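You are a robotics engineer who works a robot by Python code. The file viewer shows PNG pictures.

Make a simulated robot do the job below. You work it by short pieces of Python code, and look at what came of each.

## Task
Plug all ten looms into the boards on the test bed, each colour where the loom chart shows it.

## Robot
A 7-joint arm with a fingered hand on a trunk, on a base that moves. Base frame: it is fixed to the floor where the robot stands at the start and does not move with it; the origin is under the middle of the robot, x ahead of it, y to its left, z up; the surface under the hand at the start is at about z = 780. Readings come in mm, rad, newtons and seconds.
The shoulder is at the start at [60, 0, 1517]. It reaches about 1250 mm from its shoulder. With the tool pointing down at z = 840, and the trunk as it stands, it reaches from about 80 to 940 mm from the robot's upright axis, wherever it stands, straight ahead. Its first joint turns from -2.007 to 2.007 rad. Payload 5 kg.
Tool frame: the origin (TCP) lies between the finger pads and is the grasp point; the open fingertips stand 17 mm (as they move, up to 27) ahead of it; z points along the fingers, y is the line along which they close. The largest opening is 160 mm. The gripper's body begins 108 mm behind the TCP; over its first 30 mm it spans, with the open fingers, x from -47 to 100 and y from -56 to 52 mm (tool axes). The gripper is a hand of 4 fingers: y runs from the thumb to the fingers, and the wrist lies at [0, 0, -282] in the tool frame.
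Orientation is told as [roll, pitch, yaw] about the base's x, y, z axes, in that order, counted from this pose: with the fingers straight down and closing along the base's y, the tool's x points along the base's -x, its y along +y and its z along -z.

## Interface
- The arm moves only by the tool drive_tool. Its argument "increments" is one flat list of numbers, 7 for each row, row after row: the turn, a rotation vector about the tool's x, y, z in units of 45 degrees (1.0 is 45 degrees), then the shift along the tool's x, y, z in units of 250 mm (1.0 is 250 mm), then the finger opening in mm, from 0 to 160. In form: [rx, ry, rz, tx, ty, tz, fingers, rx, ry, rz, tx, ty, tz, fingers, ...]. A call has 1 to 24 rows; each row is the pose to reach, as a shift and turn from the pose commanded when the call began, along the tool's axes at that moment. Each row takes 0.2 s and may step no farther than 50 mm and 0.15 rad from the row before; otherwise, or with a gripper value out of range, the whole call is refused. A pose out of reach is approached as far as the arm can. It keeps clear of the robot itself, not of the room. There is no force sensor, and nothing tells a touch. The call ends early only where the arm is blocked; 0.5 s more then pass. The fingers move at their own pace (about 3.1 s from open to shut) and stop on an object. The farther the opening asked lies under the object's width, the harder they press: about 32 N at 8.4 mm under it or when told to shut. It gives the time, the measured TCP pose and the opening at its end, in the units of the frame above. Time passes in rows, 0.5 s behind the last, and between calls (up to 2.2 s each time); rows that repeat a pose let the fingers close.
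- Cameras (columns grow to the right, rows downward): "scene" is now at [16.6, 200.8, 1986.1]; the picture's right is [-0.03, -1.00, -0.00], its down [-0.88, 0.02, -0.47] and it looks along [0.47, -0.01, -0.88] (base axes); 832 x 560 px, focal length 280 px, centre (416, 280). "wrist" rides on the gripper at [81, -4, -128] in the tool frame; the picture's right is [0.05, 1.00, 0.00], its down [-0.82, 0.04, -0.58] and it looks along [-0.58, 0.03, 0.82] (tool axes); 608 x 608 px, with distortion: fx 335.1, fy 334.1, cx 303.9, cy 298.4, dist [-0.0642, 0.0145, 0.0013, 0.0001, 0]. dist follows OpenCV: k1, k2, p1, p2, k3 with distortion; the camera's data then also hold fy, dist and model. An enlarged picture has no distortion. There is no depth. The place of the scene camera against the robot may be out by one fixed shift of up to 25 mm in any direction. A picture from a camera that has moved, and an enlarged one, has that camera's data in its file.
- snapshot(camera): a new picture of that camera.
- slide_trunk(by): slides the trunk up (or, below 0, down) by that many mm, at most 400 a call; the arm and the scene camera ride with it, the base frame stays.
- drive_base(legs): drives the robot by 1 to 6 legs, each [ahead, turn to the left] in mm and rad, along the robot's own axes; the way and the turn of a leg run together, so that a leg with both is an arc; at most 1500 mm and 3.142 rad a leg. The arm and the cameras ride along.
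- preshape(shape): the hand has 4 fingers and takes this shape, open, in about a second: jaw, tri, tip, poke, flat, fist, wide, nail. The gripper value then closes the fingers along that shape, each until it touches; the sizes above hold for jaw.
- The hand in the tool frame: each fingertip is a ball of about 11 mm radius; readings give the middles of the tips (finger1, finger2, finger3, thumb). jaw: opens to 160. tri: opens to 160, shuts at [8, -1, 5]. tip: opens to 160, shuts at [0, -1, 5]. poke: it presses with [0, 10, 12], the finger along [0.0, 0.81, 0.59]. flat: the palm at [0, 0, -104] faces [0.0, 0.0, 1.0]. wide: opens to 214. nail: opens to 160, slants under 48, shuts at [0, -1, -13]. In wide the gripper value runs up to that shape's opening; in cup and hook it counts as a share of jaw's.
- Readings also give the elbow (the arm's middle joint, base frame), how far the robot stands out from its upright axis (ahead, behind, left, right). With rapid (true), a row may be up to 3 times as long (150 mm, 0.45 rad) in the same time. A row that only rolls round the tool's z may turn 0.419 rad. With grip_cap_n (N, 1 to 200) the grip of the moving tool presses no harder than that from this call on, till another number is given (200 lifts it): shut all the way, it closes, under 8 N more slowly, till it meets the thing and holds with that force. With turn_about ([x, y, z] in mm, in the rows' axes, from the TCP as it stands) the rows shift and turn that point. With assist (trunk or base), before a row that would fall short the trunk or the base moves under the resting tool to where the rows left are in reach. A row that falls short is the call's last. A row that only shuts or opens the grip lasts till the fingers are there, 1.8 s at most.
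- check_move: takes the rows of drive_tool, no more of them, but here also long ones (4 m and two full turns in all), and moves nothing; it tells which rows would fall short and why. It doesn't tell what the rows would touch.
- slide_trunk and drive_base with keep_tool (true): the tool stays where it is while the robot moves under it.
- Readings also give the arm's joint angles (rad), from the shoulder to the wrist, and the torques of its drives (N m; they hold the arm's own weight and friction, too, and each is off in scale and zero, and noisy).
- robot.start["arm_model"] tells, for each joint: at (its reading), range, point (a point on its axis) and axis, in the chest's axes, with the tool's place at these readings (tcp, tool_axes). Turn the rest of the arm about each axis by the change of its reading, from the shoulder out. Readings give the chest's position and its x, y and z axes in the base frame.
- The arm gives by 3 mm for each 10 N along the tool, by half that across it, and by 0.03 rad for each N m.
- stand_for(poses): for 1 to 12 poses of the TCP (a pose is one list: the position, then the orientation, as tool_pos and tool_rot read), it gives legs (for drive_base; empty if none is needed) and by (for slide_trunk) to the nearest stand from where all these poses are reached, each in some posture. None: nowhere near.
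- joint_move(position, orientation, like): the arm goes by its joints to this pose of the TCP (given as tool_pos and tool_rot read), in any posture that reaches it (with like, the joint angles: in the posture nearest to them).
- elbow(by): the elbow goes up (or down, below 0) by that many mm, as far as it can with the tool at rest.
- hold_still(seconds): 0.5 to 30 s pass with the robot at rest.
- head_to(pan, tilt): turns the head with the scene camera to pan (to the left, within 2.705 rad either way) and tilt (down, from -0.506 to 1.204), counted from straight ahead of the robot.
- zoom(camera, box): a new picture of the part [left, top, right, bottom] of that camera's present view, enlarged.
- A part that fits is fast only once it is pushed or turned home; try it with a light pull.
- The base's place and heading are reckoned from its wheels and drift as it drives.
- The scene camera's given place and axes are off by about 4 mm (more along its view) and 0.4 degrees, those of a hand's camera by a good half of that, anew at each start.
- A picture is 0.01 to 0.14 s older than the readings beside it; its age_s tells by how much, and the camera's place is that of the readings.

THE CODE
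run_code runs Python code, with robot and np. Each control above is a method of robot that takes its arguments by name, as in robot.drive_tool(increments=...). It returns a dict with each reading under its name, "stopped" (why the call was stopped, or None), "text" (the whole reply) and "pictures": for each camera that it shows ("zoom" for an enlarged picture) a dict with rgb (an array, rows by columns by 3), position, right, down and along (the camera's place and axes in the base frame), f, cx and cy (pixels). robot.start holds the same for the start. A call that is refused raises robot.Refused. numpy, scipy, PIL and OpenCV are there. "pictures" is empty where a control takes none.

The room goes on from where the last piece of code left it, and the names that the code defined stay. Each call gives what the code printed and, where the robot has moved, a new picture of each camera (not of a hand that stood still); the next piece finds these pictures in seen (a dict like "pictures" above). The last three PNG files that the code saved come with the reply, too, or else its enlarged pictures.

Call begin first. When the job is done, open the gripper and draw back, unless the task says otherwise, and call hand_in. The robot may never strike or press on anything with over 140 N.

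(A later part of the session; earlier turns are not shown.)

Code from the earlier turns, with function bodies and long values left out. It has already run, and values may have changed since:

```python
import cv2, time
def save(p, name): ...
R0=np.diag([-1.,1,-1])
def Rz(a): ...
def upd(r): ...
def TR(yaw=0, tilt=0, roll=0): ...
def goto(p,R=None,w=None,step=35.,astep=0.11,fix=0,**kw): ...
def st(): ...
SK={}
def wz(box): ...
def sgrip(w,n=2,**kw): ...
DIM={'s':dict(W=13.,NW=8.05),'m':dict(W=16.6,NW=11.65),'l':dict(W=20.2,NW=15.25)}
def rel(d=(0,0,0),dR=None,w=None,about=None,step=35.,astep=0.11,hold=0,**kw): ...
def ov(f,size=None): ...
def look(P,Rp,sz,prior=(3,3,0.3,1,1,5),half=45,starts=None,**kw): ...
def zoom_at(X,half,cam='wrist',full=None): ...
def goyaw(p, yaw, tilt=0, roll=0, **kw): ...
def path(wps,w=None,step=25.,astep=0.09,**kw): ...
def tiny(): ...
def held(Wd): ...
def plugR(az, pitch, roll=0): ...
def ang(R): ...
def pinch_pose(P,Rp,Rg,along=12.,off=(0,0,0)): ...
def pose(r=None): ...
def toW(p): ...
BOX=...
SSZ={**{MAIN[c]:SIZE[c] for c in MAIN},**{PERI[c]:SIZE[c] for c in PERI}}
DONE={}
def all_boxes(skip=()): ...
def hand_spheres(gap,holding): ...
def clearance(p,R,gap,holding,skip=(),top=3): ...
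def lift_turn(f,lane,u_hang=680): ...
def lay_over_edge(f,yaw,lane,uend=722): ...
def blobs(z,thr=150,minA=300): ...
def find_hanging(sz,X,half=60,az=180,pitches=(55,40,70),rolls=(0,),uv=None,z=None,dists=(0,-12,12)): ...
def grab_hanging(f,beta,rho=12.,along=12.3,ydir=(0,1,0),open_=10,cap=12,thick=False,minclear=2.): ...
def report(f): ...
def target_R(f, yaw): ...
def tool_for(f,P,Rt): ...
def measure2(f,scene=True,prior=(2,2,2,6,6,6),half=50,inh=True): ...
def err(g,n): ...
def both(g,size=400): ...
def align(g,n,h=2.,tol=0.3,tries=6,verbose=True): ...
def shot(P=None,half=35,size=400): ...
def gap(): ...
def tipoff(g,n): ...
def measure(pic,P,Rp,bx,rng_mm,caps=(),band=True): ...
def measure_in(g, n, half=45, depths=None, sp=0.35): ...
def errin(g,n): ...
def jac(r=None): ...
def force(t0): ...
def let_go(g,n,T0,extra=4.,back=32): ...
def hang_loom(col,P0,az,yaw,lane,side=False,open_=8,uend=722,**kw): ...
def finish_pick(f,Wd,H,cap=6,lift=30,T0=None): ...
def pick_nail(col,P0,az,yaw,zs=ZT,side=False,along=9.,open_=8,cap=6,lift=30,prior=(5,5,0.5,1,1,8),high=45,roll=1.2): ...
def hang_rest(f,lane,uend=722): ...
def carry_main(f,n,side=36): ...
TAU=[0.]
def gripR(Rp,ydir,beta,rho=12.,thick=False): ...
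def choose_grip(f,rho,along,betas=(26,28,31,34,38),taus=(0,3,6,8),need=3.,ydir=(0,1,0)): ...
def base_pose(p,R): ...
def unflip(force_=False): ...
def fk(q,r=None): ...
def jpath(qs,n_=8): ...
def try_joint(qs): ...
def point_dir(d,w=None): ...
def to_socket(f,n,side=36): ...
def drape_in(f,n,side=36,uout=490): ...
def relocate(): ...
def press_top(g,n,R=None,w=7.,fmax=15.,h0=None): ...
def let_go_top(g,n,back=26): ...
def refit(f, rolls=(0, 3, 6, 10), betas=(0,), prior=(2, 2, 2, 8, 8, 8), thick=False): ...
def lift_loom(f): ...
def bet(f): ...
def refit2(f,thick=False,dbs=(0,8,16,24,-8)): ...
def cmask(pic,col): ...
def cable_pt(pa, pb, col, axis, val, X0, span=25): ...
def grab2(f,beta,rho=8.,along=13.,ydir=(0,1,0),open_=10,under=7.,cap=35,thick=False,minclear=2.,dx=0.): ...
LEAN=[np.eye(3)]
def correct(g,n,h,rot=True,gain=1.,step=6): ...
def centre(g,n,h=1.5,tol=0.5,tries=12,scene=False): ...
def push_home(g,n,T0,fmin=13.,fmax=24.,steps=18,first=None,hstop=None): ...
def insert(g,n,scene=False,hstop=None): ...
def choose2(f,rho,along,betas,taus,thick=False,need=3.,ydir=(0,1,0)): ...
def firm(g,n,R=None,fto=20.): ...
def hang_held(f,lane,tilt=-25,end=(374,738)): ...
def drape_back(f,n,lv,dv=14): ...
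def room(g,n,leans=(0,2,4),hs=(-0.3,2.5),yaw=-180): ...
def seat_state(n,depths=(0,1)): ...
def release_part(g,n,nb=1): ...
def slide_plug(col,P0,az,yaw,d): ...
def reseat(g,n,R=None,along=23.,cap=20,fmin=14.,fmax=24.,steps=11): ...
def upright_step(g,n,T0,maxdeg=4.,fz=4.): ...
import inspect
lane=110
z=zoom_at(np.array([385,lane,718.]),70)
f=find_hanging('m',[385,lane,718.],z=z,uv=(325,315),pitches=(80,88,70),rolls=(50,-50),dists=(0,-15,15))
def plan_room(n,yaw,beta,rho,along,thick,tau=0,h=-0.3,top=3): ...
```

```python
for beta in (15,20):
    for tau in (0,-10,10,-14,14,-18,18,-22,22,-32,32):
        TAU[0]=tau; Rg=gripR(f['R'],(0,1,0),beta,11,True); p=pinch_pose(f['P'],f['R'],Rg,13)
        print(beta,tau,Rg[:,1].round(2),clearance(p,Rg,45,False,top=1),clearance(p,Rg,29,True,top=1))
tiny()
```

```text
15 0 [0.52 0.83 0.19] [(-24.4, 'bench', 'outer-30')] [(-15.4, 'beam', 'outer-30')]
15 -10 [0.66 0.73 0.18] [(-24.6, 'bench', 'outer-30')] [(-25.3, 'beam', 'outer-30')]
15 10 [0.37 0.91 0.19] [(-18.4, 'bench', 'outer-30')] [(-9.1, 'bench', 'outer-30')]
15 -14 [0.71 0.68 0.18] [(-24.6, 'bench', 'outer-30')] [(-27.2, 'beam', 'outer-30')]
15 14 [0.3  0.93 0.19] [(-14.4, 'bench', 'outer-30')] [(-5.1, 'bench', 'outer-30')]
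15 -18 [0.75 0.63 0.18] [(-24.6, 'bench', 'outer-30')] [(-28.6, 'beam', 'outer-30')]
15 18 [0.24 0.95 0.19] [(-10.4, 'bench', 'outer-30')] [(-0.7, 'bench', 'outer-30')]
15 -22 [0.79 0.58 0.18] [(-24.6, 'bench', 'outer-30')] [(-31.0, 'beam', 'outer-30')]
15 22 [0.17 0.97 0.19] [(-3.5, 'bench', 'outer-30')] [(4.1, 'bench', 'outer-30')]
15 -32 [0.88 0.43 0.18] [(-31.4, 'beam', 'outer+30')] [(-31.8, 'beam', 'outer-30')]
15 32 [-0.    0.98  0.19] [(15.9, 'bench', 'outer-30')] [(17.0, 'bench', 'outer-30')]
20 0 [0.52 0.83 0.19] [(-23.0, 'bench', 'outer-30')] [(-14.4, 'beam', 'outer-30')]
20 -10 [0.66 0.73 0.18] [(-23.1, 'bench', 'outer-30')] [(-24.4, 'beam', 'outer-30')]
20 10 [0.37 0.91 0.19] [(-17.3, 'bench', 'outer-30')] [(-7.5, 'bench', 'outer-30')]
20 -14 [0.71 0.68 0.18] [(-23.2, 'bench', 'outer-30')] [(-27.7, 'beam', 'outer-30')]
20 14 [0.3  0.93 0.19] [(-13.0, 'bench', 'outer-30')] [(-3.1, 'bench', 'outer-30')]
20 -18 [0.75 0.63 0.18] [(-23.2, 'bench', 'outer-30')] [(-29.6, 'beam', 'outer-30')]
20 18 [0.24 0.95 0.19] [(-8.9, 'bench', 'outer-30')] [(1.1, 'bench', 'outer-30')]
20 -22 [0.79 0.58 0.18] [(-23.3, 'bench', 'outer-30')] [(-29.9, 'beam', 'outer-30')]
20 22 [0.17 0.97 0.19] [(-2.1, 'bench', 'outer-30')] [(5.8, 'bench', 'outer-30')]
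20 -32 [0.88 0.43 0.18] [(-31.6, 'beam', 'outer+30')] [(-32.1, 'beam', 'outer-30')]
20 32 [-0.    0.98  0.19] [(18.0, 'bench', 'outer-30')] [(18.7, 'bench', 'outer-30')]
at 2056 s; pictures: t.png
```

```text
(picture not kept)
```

```python
TAU[0]=28
f=grab2(f,20,rho=11,along=13,open_=17,under=6,cap=16,thick=True)
save(both(f,500),'a.png'); st()
```

```text
 clear [(9.8, 'bench', 'outer-30'), (28.2, 'beam', 'outer-30')]
 before Pt [ 3.9  -4.28 16.54] nose_t [ 0.335 -0.185  0.924] wid_t [ 0.859  0.463 -0.219] q 0.98
 in hand Pt [ 2.9  -1.96 17.64] nose_t [ 0.323 -0.094  0.942] wid_t [-0.945 -0.097  0.314] q 1.00 | finger in plug [ 14.5  -2.5 -13.6] thumb [-14.9  -0.3 -12.6]
 beta 18.9 gap 29.4 [[29.6, 102.5, 1.1], [-0.5, 13.9, 6.8], [-29.7, 96.6, 3.6], [-0.1, -15.5, 3.4]]
t 2062.7 p [391.  114.1 705.2] z [ 0.336  0.151 -0.93 ] y [0.063 0.981 0.183] w 8.3 q [0.632, 1.658, 0.003, 2.04, -0.431, -0.817, -1.71] trunk 166.0
at 2063 s; pictures: scene, wrist, a.png
```

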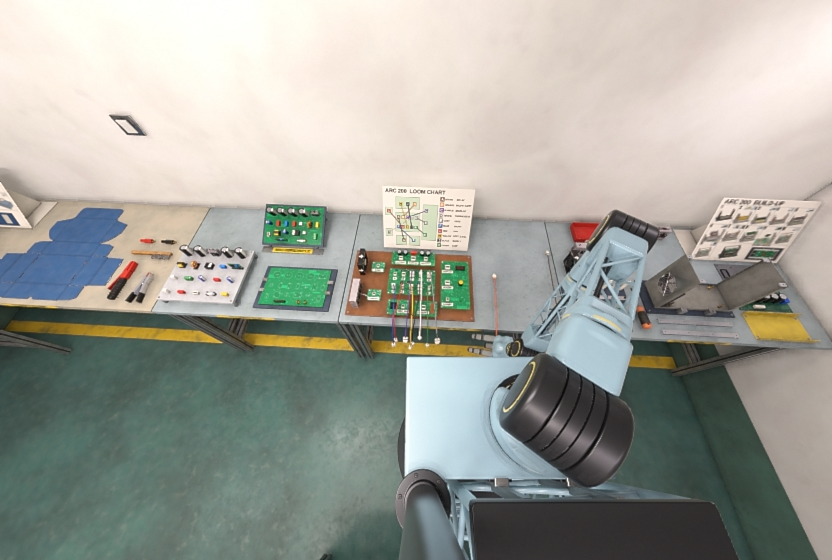

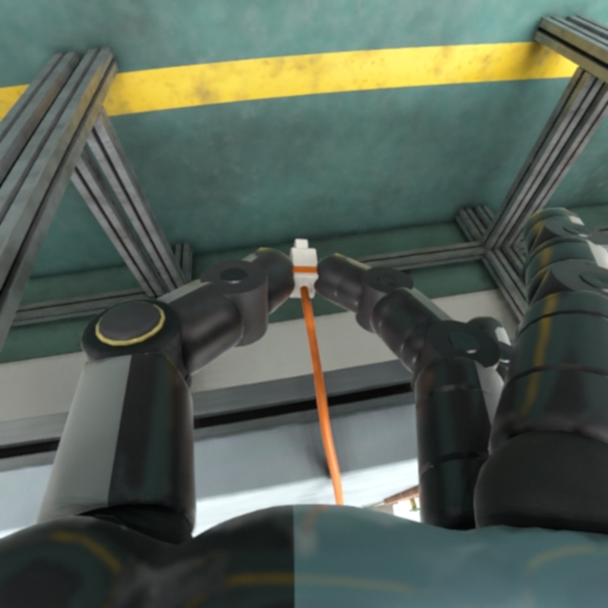

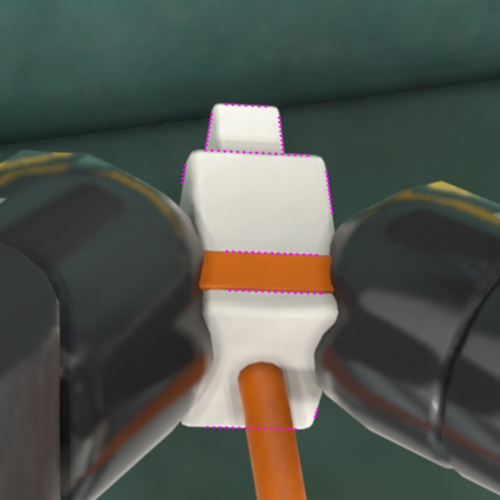

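```python
room(f,'B',leans=(0,),hs=(-0.3,2.5),yaw=-90)
Rt,Rp=target_R(f,-90); print(Rt.round(2))
p,R=pose()
path([([378,112,760],None),([375,112,820],TR(0,-8)),([470,112,950],TR(0,5)),([600,112,1120],TR(0,5))],step=16); held(12.)
path([([620,112,1270],TR(0,0))],step=16); held(12.); upd(robot.hold_still(seconds=0.8))
f=refit2(f,True); report(f); print(gap())
save(both(f,500),'a.png'); st()
```

```text
0 -0.3 [(4.5, 'caps1', 'outer+30'), (5.4, 'sLG', 'outer+30'), (5.7, 'parts1', 'finger')]
0 2.5 [(5.4, 'caps1', 'outer+30'), (7.7, 'sLG', 'outer+30'), (8.5, 'parts1', 'finger')]
[[-0.06  0.99  0.12]
 [ 0.94  0.1  -0.31]
 [-0.32  0.09 -0.94]]
 in hand Pt [ 2.28 -2.   19.07] nose_t [ 0.326 -0.093  0.941] wid_t [-0.943 -0.101  0.317] q 0.96 | finger in plug [ 14.3  -3.7 -14.7] thumb [-15.1  -1.3 -13.8]
29.4
t 2073.9 p [ 621.9  110.3 1270.3] z [-0.     0.002 -1.   ] y [-0.     1.     0.002] w 8.1 q [0.311, 0.473, 0.059, 2.021, -0.04, 0.649, -1.737] trunk 166.0
at 2074 s; pictures: scene, wrist, a.png
```

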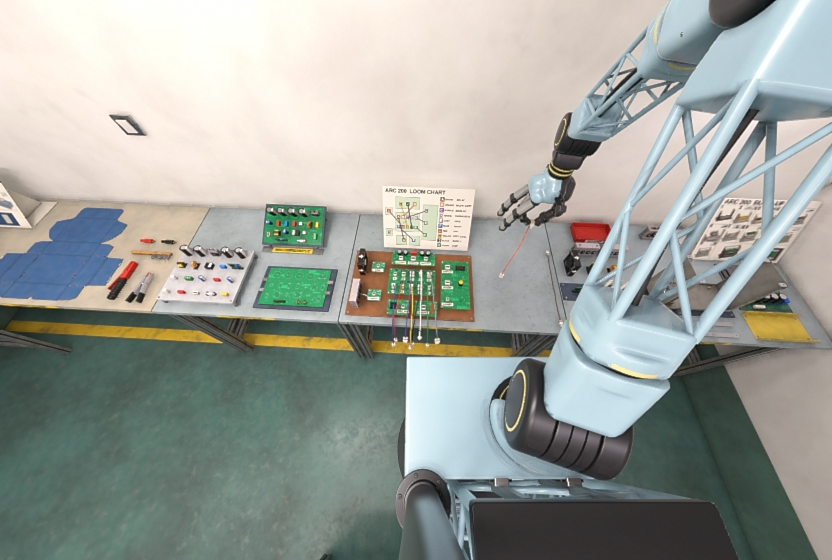

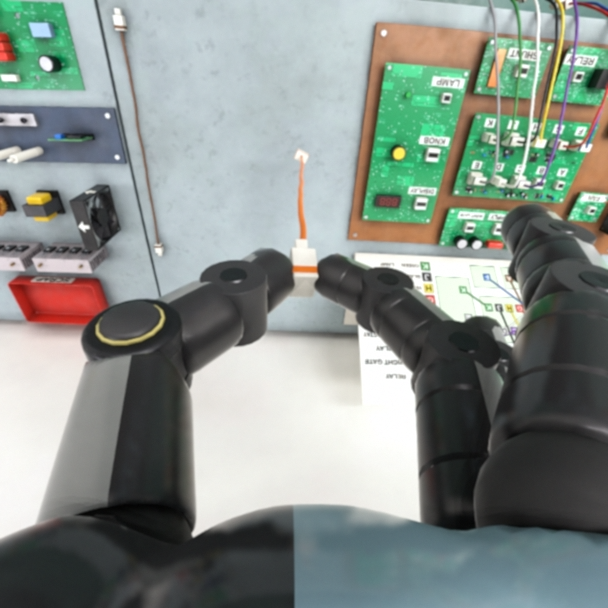

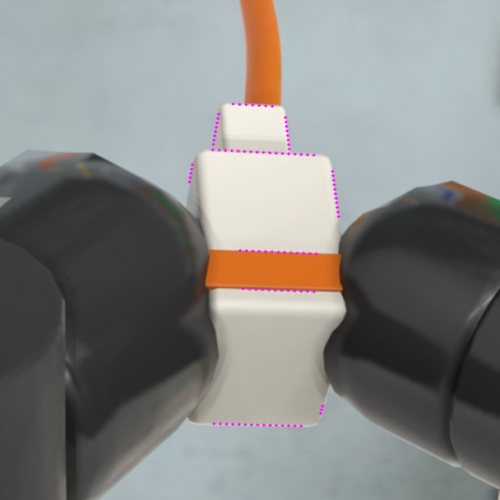

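```python
lv=628
path([([600,220,1275],TR(-60,0)),([540,420,1280],TR(-115,0)),([440,lv,1275],TR(-150,0))],step=22,astep=0.09); held(12.)
Rt,Rp=target_R(f,-90); Rd=Rz(-60)@Rt
goto([418,lv,1180],Rd,step=16); upd(robot.hold_still(seconds=1.0)); goto([420,lv,1060],Rd,step=14); held(12.); upd(robot.hold_still(seconds=0.8))
z=zoom_at([480,580,800],60,'scene'); save(z,'a.png'); st()
```

```text
t 2090.6 p [ 418.1  626.9 1058.1] z [-0.215 -0.267 -0.939] y [ 0.587 -0.804  0.094] w 8.1 q [-1.063, 0.969, -0.361, 1.831, 0.408, 0.782, 1.464] trunk 166.0
at 2091 s; pictures: scene, wrist, a.png
```

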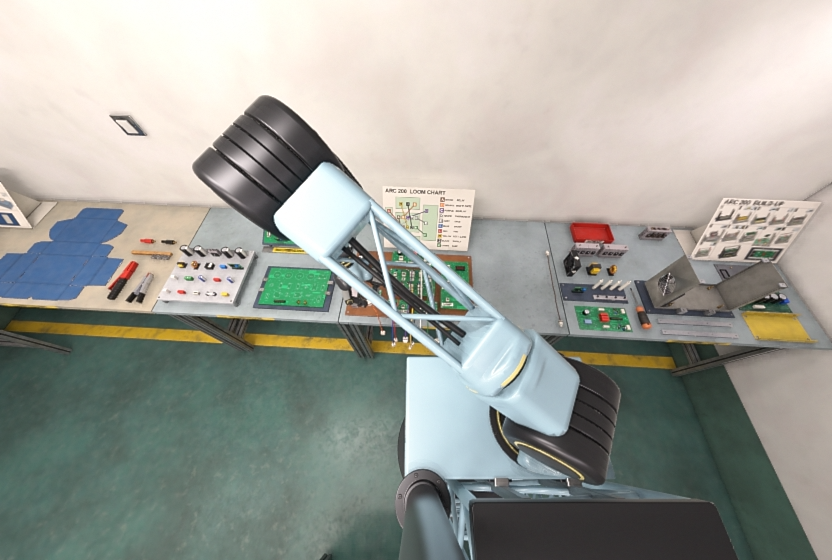

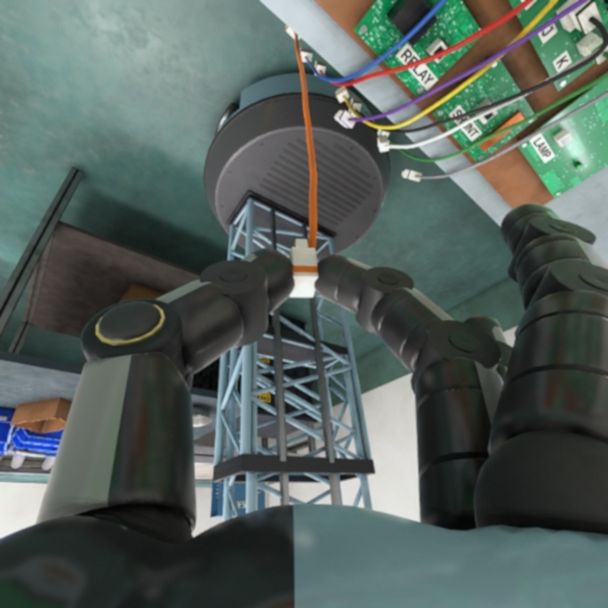

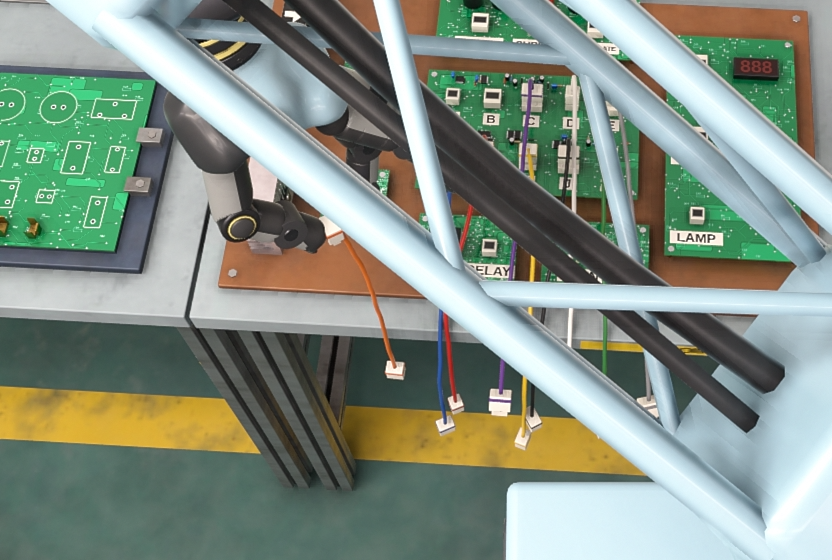

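```python
n='B'; X=SK[n]; LEAN[0]=np.eye(3)
path([([490,610,1035],Rz(-50)@Rt),([575,575,992],Rz(-20)@Rt),([650,548,930],Rt)],step=15); held(12.)
goto(tool_for(f,X+[-2,3,46],Rt),Rt,step=12,astep=0.06); goto(tool_for(f,X+[0,1,30],Rt),Rt,step=10,fix=1); held(12.)
g=measure2(f,'fit'); print(err(g,n),bet(g)); report(g)
z=zoom_at([560,560,800],50,'scene'); save(np.hstack([both(g,400),cv2.resize(z['rgb'],(594,400))]),'a.png'); st()
```

```text
tip off [-0.31  3.57 24.52] lean(u,v) -0.3 0.6 yaw 0.6 q 0.94 loc (163, np.float64(0.07)) 19.4
 in hand Pt [ 2.83 -1.83 18.5 ] nose_t [ 0.331 -0.102  0.938] wid_t [-0.942 -0.084  0.324] q 0.94 | finger in plug [ 14.2  -2.8 -14.5] thumb [-15.2  -0.9 -13.2]
t 2098.8 p [679.7 540.6 864.3] z [ 0.124 -0.314 -0.941] y [0.99  0.097 0.098] w 8.1 q [-0.745, 1.381, -0.302, 1.393, -0.051, 0.501, 0.691] trunk 166.0
at 2099 s; pictures: scene, wrist, a.png
```

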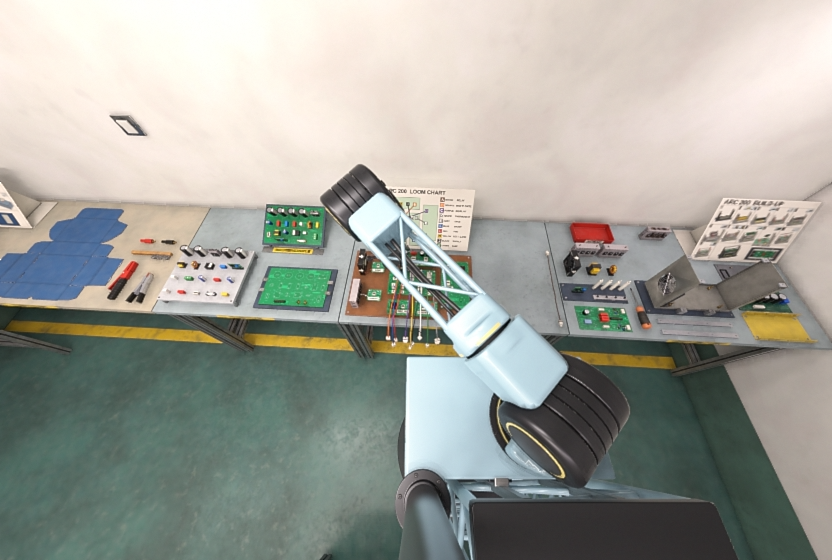

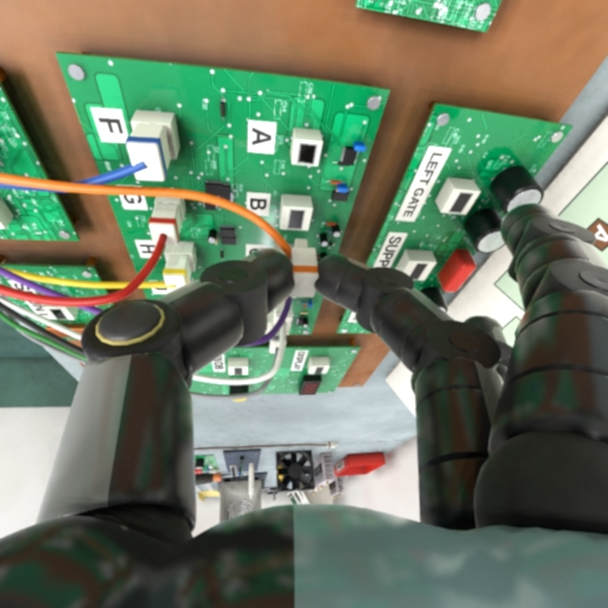

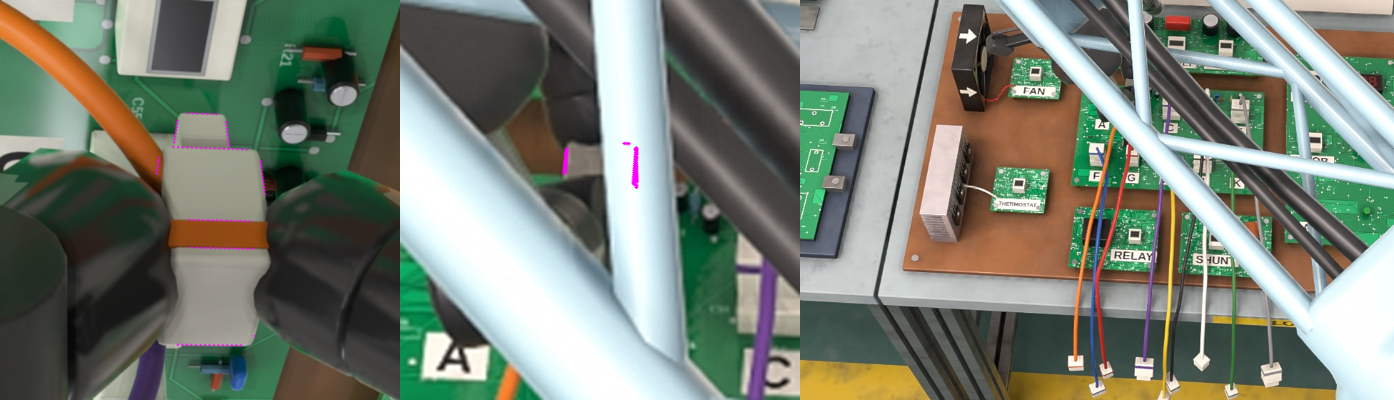

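```python
g=measure2(g,False); print(err(g,n))
correct(g,n,10); g=measure2(g,False); print(err(g,n))
sgrip(0,3,grip_cap_n=23); g=measure2(g,False); print(err(g,n),gap())
g=centre(g,n,h=1.5); report(g)
save(ov(g,600),'a.png'); st()
```

```text
tip off [-0.37  4.   24.93] lean(u,v) -0.1 0.5 yaw 0.8 q 0.93 loc (158, np.float64(0.07))
tip off [0.43 0.4  8.87] lean(u,v) -0.3 0.6 yaw 0.9 q 0.95 loc (150, np.float64(0.09))
tip off [0.62 0.36 9.12] lean(u,v) -0.1 0.8 yaw 1.4 q 0.95 loc (151, np.float64(0.09)) 28.2
   tip off [-0.2   0.43  2.1 ] lean(u,v) 0.1 -0.3 yaw 0.3 q 0.97 loc (141, np.float64(0.1))
 in hand Pt [ 3.21 -1.45 17.32] nose_t [ 0.33  -0.094  0.939] wid_t [-0.943 -0.068  0.325] q 0.97 | finger in plug [ 14.1  -1.7 -13.3] thumb [-14.1  -0.5 -12.5]
t 2102.2 p [680.6 538.  840.1] z [ 0.113 -0.33  -0.937] y [0.993 0.075 0.093] w 7.4 q [-0.745, 1.429, -0.309, 1.346, -0.042, 0.518, 0.714] trunk 166.0
at 2102 s; pictures: scene, wrist, a.png
```

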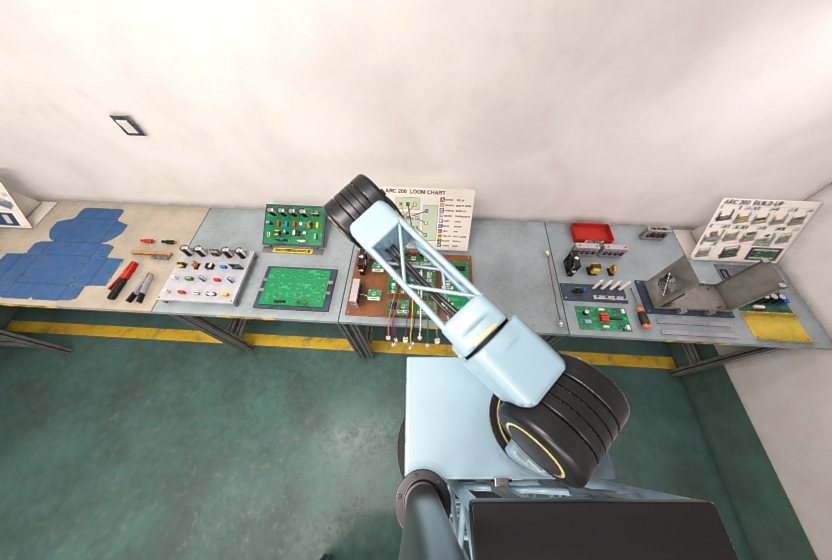

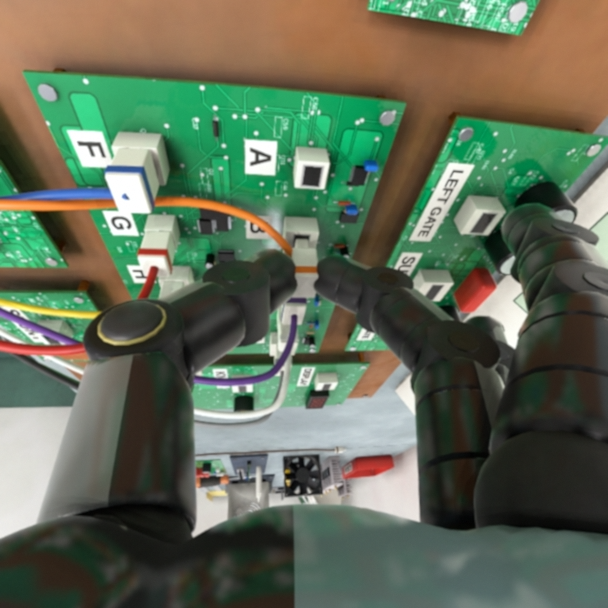

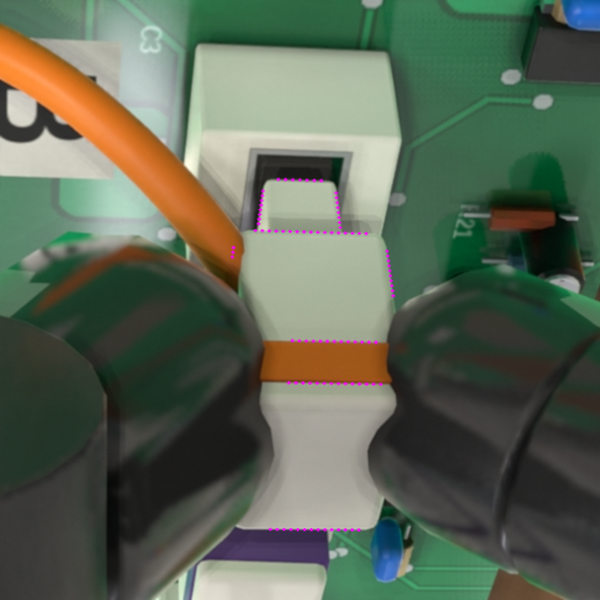

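```python
g,ok=insert(g,n); print(ok); save(ov(g,600),'a.png')
```

```text
tip off [-0.2   0.43  2.1 ] lean(u,v) 0.1 -0.3 yaw 0.3 q 0.97 loc (141, np.float64(0.1))
   h 8.08 lean 1.1 -0.3 q 0.96 Pt [ 3.4 -1.2 17. ] gap 28.2 F [1.2 0.4 1.4] (7.9, 'caps1', 'outer+30')
   h 7.56 lean 0.8 -1.5 q 0.96 Pt [ 2.9 -1.2 16.9] gap 28.9 F [0.3 0.6 5.9] (7.4, 'caps1', 'outer+30')
   h 4.87 lean 0.4 -0.0 q 0.95 Pt [ 2.9 -1.1 17.3] gap 28.9 F [-0.2  1.   7.3] (6.1, 'caps1', 'outer+30')
   h 4.40 lean -0.3 -0.1 q 0.92 Pt [ 2.8 -1.1 17.2] gap 28.9 F [-0.3  1.1  8.6] (5.8, 'caps1', 'outer+30')
   h 1.86 lean -2.5 -0.2 q 0.91 Pt [ 2.8 -0.9 17.3] gap 28.9 F [-0.8  0.8  8.6] (4.8, 'caps1', 'outer+30')
   h 0.23 lean -1.1 -0.9 q 1.00 Pt [ 2.5 -1.3 17.4] gap 27.4 F [-0.9  0.5  9.4] (4.1, 'sLG', 'outer+30')
   h -0.19 lean -1.1 -0.9 q 1.00 Pt [ 2.5 -1.2 17.1] gap 27.4 F [-2.  -0.3 13.4] (3.6, 'sLG', 'outer+30')
True
at 2108 s; pictures: scene, wrist, a.png
```

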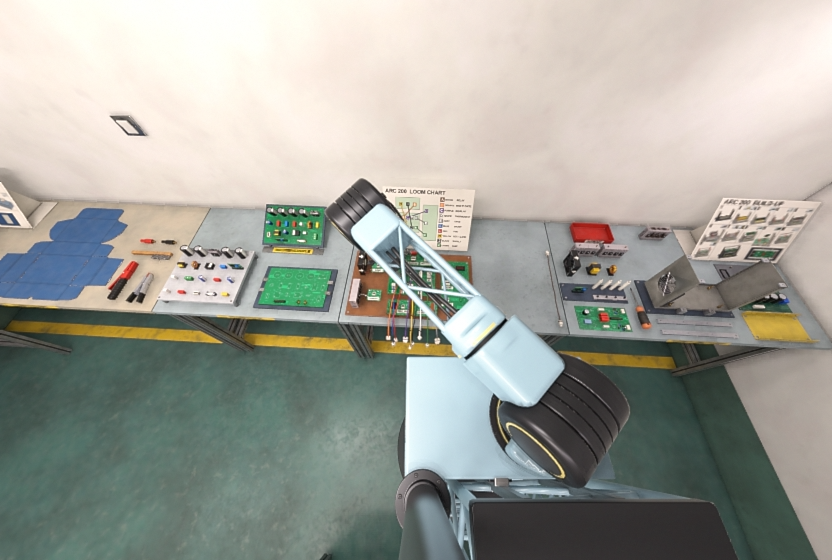

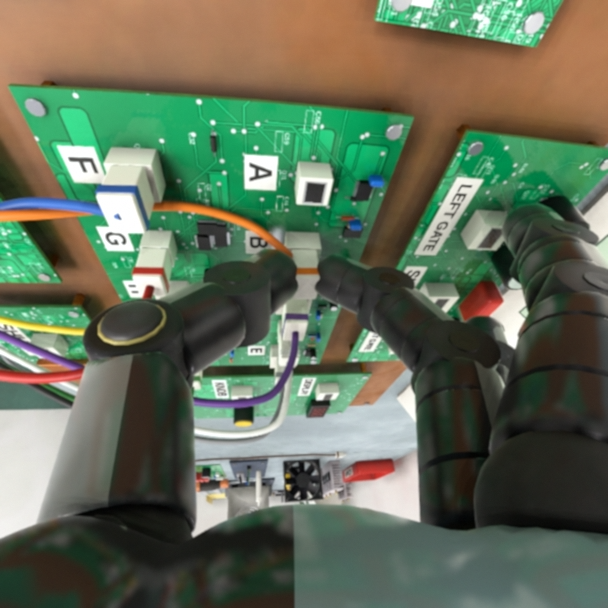

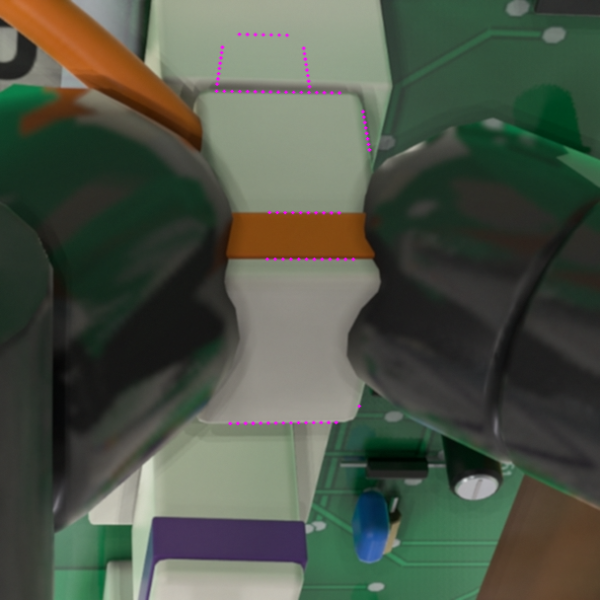

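```python
T0=g['T0']; rel([-0.3,-0.1,-1.4],step=3); g=measure_in(g,n); print(g['h'],force(T0).round(1))
g=let_go(g,n,T0)
R=pose()[1]; rel([0,20,90],step=20)
goto([560,600,1010],TR(-60,0),step=25); goto([440,600,960],TR(0,-10),step=25)
z=wz([130,60,480,410]); save(z,'a.png'); st()
```

```text
-0.24519348032868038 [-2.6 -0.6 17.4]
   open gap 40.4 off-centre 2.2 h -0.25
   B final: h -0.39 lean -0.9 -0.0 q 0.86
t 2120.5 p [441.6 598.6 963.6] z [ 0.168 -0.004 -0.986] y [-0.003  1.    -0.005] w 15.6 q [-0.97, 1.025, -0.211, 2.098, -0.538, -0.08, -0.108] trunk 166.0
at 2120 s; pictures: scene, wrist, a.png
```

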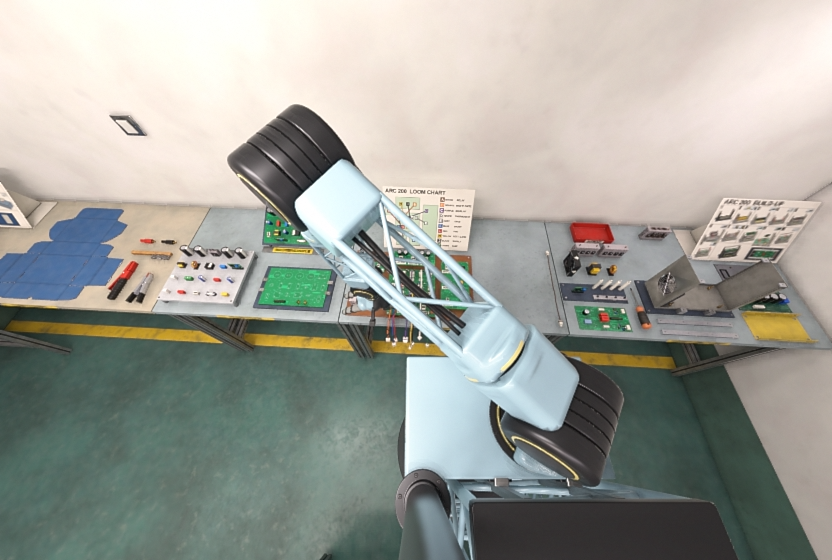

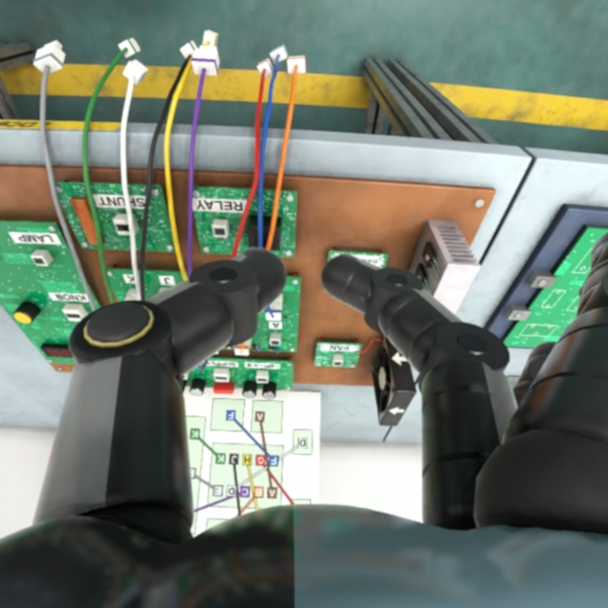

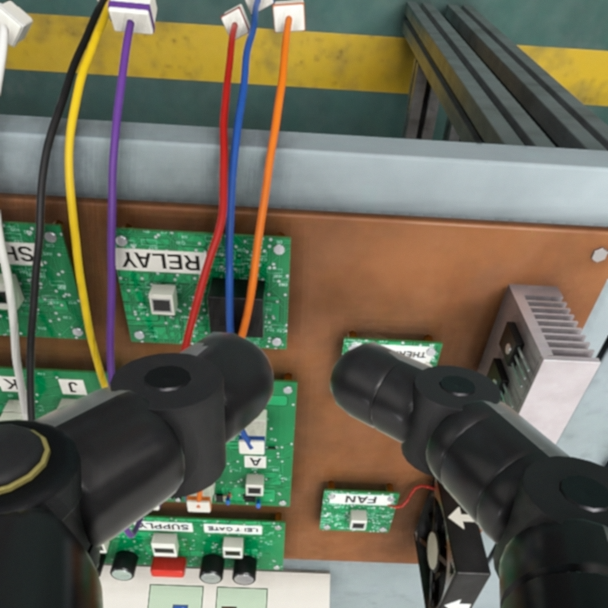

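```python
upd(robot.elbow(by=300)); goto([380,602,850],TR(0,-5),w=32,step=25); goto([375,602,805],TR(0,-5),w=32)
z=zoom_at(np.array([392,600,718.]),70); save(z,'a.png'); st()
print([ (b[0].round(0),b[1]) for b in blobs(z)])
```

```text
t 2125.3 p [376.2 601.2 806.1] z [ 0.083 -0.001 -0.997] y [-0.     1.    -0.001] w 32.2 q [-0.812, 1.325, 0.03, 1.944, 0.48, -0.204, -1.166] trunk 166.0
[(array([150., 127.]), array([ 102,   78,   94,   89, 6146], dtype=int32)), (array([ 69., 245.]), array([  25,  195,   80,  100, 5686], dtype=int32)), (array([232., 277.]), array([ 181,  222,   99,  110, 9774], dtype=int32))]
at 2125 s; pictures: scene, wrist, a.png
```

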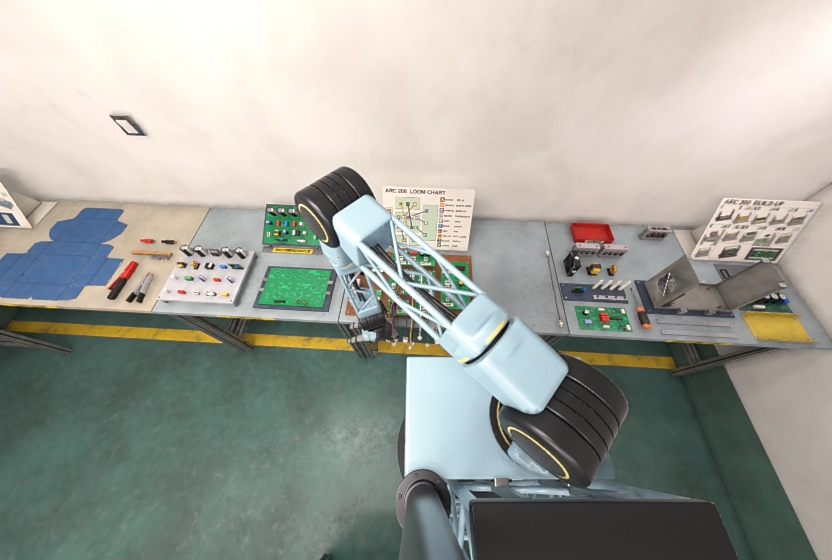

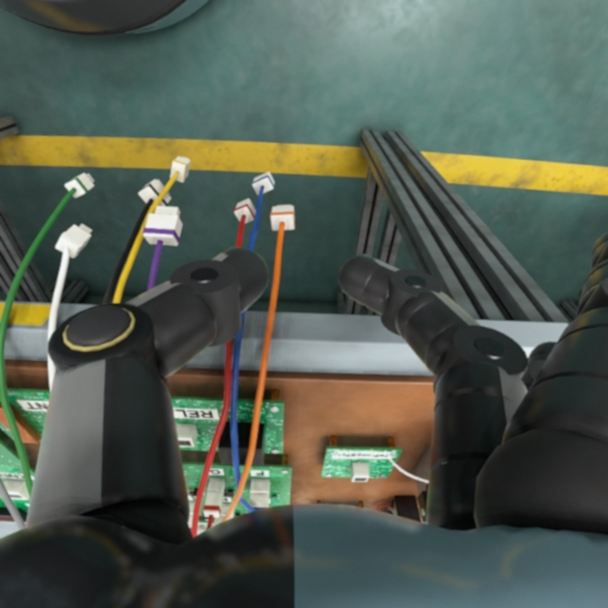

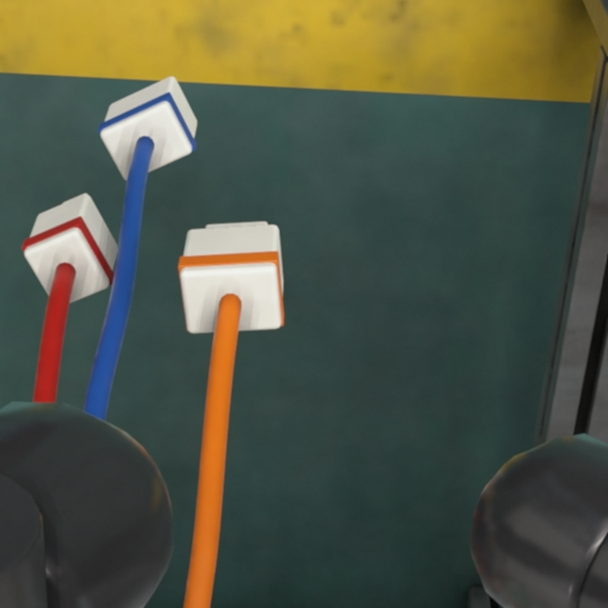

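```python
fo=find_hanging('m',[392,590,690.],z=z,uv=(232,277),pitches=(70,80),rolls=(0,),dists=(0,-15,15))
fb=find_hanging('m',[392,575,640.],z=z,uv=(150,127),pitches=(75,85),rolls=(25,-25),dists=(0,-15,15))
fr=find_hanging('s',[392,560,670.],z=z,uv=(69,245),pitches=(75,85),rolls=(28,-28),dists=(0,-15,15))
save(np.hstack([ov(fo,400),ov(fb,400),ov(fr,400)]),'a.png')
```

```text
 hanging [400.4 586.6 682.6] nose [-0.01  0.01 -1.  ] pitch 89.3 az 147.1 | wid [-0.12  0.99  0.01] 0.92
 hanging [402.9 564.5 608.1] nose [-0.01  0.01 -1.  ] pitch 89.4 az 147.1 | wid [-0.46  0.89  0.01] 0.95
 hanging [417.5 550.2 636.7] nose [-0.05  0.02 -1.  ] pitch 87.2 az 161.0 | wid [-0.44  0.9   0.03] 0.75
at 2125 s; pictures: a.png
```

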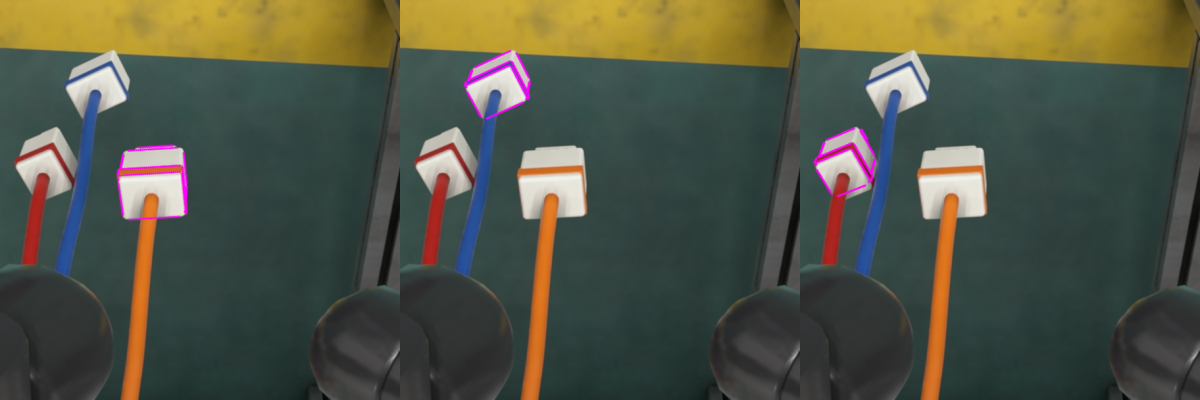

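```python
pa=wz([180,130,380,330]); rel([-10,45,0],step=25); pb=zoom_at(np.array([405,575,720.]),100)
for col in ('orange','blue','red'):
    for zz in (760,745,730,715,700):
        print(col,zz,cable_pt(pa,pb,col,2,zz,[412,570,zz],span=35))
save(np.hstack([pa['rgb'],pb['rgb']]),'a.png')
```

```text
orange 760 None
orange 745 None
orange 730 (array([397.4, 587.5, 730. ]), array([7.7, 1.1, 0. ]), 49)
orange 715 (array([401.1, 586.2, 715. ]), array([7.2, 1.7, 0. ]), 318)
orange 700 (array([400.6, 585.3, 700. ]), array([7.1, 3.1, 0. ]), 242)
blue 760 None
blue 745 None
blue 730 (array([404.2, 567.9, 730. ]), array([1.8, 0.7, 0. ]), 39)
blue 715 (array([408.7, 565.7, 715. ]), array([4.2, 1.7, 0. ]), 268)
blue 700 (array([410.1, 564.9, 700. ]), array([5.9, 2.4, 0. ]), 358)
red 760 None
red 745 None
red 730 (array([403.4, 560.2, 730. ]), array([0., 0., 0.]), 1)
red 715 (array([408.2, 557.1, 715. ]), array([4.5, 1.4, 0. ]), 143)
red 700 (array([410.8, 554.7, 700. ]), array([5.8, 1.9, 0. ]), 299)
at 2126 s; pictures: scene, wrist, a.png
```

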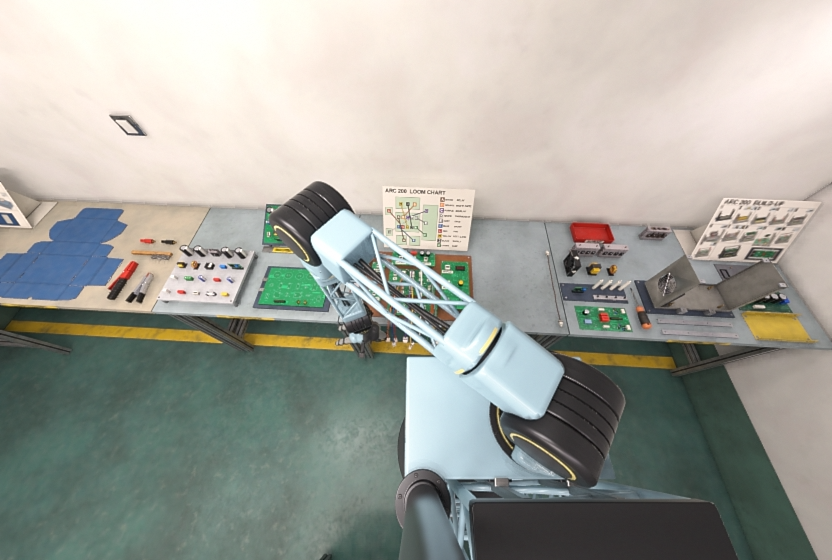

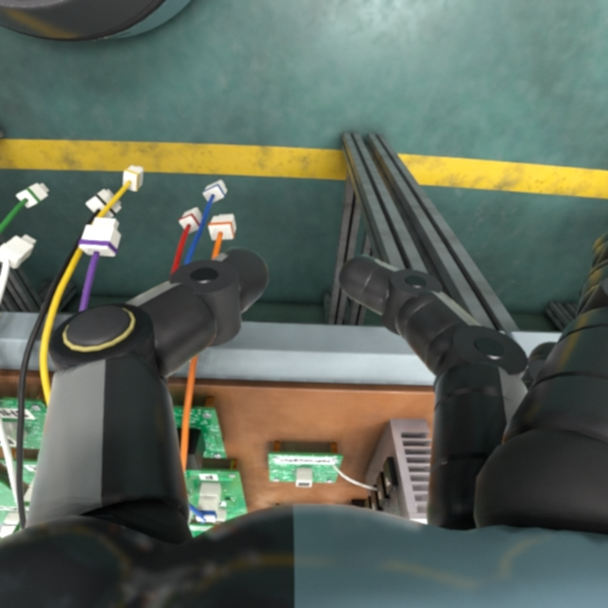

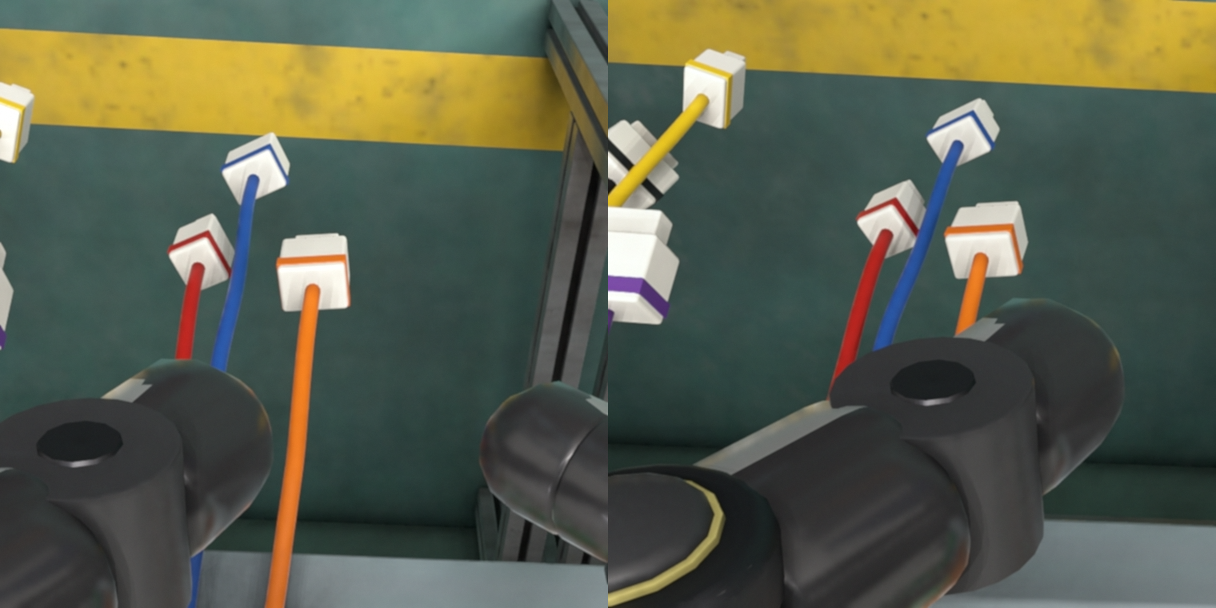

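```python
for n_ in ('RG','SUP','LG'):
  for yaw in (-180,0):
    for beta in (10,15,20,28):
        for rho in (6,12):
            p,Rg,c,c2=plan_room(n_,yaw,beta,rho,13,False,top=2); print(n_,yaw,beta,rho,c,c2)
tiny()
```

```text
RG -180 10 6 [(4.9, 'caps2', 'thumb'), (11.5, 'gate', 'thumb')] [(4.8, 'caps2', 'thumb')]
RG -180 10 12 [(4.3, 'caps2', 'thumb'), (9.8, 'gate', 'thumb')] [(3.9, 'caps2', 'thumb')]
RG -180 15 6 [(4.6, 'caps2', 'thumb'), (11.5, 'gate', 'thumb')] [(4.3, 'caps2', 'thumb')]
RG -180 15 12 [(3.8, 'caps2', 'thumb'), (9.8, 'gate', 'thumb')] [(3.4, 'caps2', 'thumb')]
RG -180 20 6 [(4.1, 'caps2', 'thumb'), (8.8, 'chart', 'cam')] [(3.8, 'caps2', 'thumb')]
RG -180 20 12 [(3.2, 'caps2', 'thumb'), (7.8, 'chart', 'cam')] [(2.5, 'caps2', 'thumb')]
RG -180 28 6 [(-12.2, 'chart', 'cam'), (3.3, 'caps2', 'thumb')] [(-12.2, 'chart', 'cam')]
RG -180 28 12 [(-13.0, 'chart', 'cam'), (1.8, 'caps2', 'thumb')] [(-13.0, 'chart', 'cam')]
RG 0 10 6 [(5.2, 'caps2', 'thumb'), (8.2, 'caps1', 'outer-30')] [(5.1, 'caps2', 'thumb')]
RG 0 10 12 [(5.0, 'caps2', 'thumb'), (9.8, 'gate', 'thumb')] [(4.9, 'caps2', 'thumb')]
RG 0 15 6 [(5.2, 'caps2', 'thumb'), (10.7, 'caps1', 'outer-30')] [(5.1, 'caps2', 'thumb')]
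RG 0 15 12 [(5.0, 'caps2', 'thumb'), (9.8, 'gate', 'thumb')] [(5.0, 'caps2', 'thumb')]
RG 0 20 6 [(5.3, 'caps2', 'thumb'), (11.4, 'gate', 'thumb')] [(5.2, 'caps2', 'thumb')]
RG 0 20 12 [(5.1, 'caps2', 'thumb'), (9.7, 'gate', 'thumb')] [(5.1, 'caps2', 'thumb')]
RG 0 28 6 [(5.4, 'caps2', 'thumb'), (9.2, 'gate', 'outer+30')] [(5.3, 'caps2', 'thumb')]
RG 0 28 12 [(5.2, 'caps2', 'thumb'), (9.7, 'gate', 'thumb')] [(5.2, 'caps2', 'thumb')]
SUP -180 10 6 [(4.5, 'caps2', 'outer+30'), (5.6, 'caps1', 'thumb')] [(4.9, 'caps1', 'thumb')]
SUP -180 10 12 [(4.8, 'caps1', 'thumb'), (9.3, 'caps2', 'finger')] [(3.9, 'caps1', 'thumb')]
SUP -180 15 6 [(3.4, 'caps2', 'outer+30'), (5.2, 'caps1', 'thumb')] [(4.4, 'caps1', 'thumb')]
SUP -180 15 12 [(4.0, 'caps1', 'thumb'), (9.1, 'caps2', 'finger')] [(3.3, 'caps1', 'thumb')]
SUP -180 20 6 [(2.7, 'caps2', 'outer+30'), (4.7, 'caps1', 'thumb')] [(3.9, 'caps1', 'thumb')]
SUP -180 20 12 [(3.1, 'caps1', 'thumb'), (7.8, 'caps2', 'outer+30')] [(2.4, 'caps1', 'thumb')]
SUP -180 28 6 [(-12.1, 'chart', 'cam'), (0.9, 'caps2', 'outer+30')] [(-12.1, 'chart', 'cam')]
SUP -180 28 12 [(-12.9, 'chart', 'cam'), (1.6, 'caps1', 'thumb')] [(-12.9, 'chart', 'cam')]
SUP 0 10 6 [(7.1, 'caps2', 'thumb'), (8.2, 'caps1', 'finger')] [(5.2, 'caps2', 'thumb')]
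SUP 0 10 12 [(6.7, 'caps2', 'thumb'), (8.9, 'caps1', 'finger')] [(5.2, 'caps2', 'thumb')]
SUP 0 15 6 [(7.2, 'caps2', 'thumb'), (8.1, 'caps1', 'finger')] [(5.3, 'caps2', 'thumb')]
SUP 0 15 12 [(7.1, 'caps2', 'thumb'), (8.8, 'caps1', 'finger')] [(5.2, 'caps2', 'thumb')]
SUP 0 20 6 [(7.2, 'caps2', 'thumb'), (8.1, 'caps1', 'finger')] [(5.4, 'caps2', 'thumb')]
SUP 0 20 12 [(7.2, 'caps2', 'thumb'), (8.8, 'caps1', 'finger')] [(5.3, 'caps2', 'thumb')]
SUP 0 28 6 [(7.3, 'caps2', 'thumb'), (8.0, 'caps1', 'finger')] [(5.5, 'caps2', 'thumb')]
SUP 0 28 12 [(7.3, 'caps2', 'thumb'), (8.7, 'caps1', 'finger')] [(5.4, 'caps2', 'thumb')]
LG -180 10 6 [(-2.1, 'caps2', 'outer+30'), (5.2, 'caps1', 'thumb')] [(5.1, 'caps1', 'thumb')]
LG -180 10 12 [(4.6, 'caps1', 'thumb'), (7.9, 'caps2', 'outer+30')] [(4.6, 'caps1', 'thumb')]
LG -180 15 6 [(-4.7, 'caps2', 'outer+30'), (4.9, 'caps1', 'thumb')] [(5.0, 'caps1', 'thumb')]
LG -180 15 12 [(4.1, 'caps1', 'thumb'), (5.4, 'caps2', 'outer+30')] [(4.1, 'caps1', 'thumb')]
LG -180 20 6 [(-7.2, 'caps2', 'outer+30'), (4.4, 'caps1', 'thumb')] [(4.5, 'caps1', 'thumb')]
LG -180 20 12 [(2.9, 'caps2', 'outer+30'), (3.5, 'caps1', 'thumb')] [(3.6, 'caps1', 'thumb')]
LG -180 28 6 [(-11.9, 'chart', 'cam'), (-11.0, 'caps2', 'outer+30')] [(-11.9, 'chart', 'cam')]
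LG -180 28 12 [(-12.7, 'chart', 'cam'), (-0.9, 'caps2', 'outer+30')] [(-12.7, 'chart', 'cam')]
LG 0 10 6 [(5.5, 'caps1', 'thumb'), (11.5, 'gate', 'thumb')] [(5.4, 'caps1', 'thumb')]
LG 0 10 12 [(5.3, 'caps1', 'thumb'), (9.8, 'gate', 'thumb')] [(5.3, 'caps1', 'thumb')]
LG 0 15 6 [(5.6, 'caps1', 'thumb'), (10.2, 'sFAN', 'outer+30')] [(5.5, 'caps1', 'thumb')]
LG 0 15 12 [(5.4, 'caps1', 'thumb'), (9.8, 'gate', 'thumb')] [(5.3, 'caps1', 'thumb')]
LG 0 20 6 [(5.6, 'caps1', 'thumb'), (9.0, 'sFAN', 'outer+30')] [(5.5, 'caps1', 'thumb')]
LG 0 20 12 [(5.4, 'caps1', 'thumb'), (9.7, 'gate', 'thumb')] [(5.4, 'caps1', 'thumb')]
LG 0 28 6 [(5.7, 'caps1', 'thumb'), (8.1, 'sFAN', 'outer+30')] [(5.6, 'caps1', 'thumb')]
LG 0 28 12 [(5.5, 'caps1', 'thumb'), (9.7, 'gate', 'thumb')] [(5.5, 'caps1', 'thumb')]
at 2126 s; pictures: t.png
```

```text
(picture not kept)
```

```python
TAU[0]=0
goto([378,590,790],TR(0,-10),w=26)
f=look(fo['P'],fo['R'],'m',prior=(4,4,4,6,6,6)); print(f['P'].round(1),f['q'])
f=grab2(f,15,rho=8,along=13,open_=9,under=7,cap=16,thick=False)
save(both(f,500),'a.png'); st()
```

```text
[401.3 586.2 681.6] 0.8909090909090909
 clear [(21.7, 'bench', 'outer-30'), (37.9, 'beam', 'outer-30')]
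 before Pt [ 3.24 -3.06 16.68] nose_t [ 0.249 -0.148  0.957] wid_t [0.037 0.989 0.144] q 0.97
 in hand Pt [ 3.37 -2.32 15.47] nose_t [ 0.243 -0.106  0.964] wid_t [0.025 0.994 0.103] q 1.00 | finger in plug [ -0.9  15.8 -11.9] thumb [ -0.5 -17.7 -10.2]
 beta 14.2 gap 33.5 [[29.9, 99.5, 2.0], [0.8, 14.7, 5.9], [-29.7, 102.4, 1.9], [0.1, -18.8, 3.6]]
t 2133.2 p [399.5 586.2 700.4] z [ 0.235  0.159 -0.959] y [-0.107  0.985  0.137] w 13.3 q [-0.679, 1.559, 0.094, 1.852, 0.239, -0.571, -1.159] trunk 174.0
at 2134 s; pictures: scene, wrist, a.png
```

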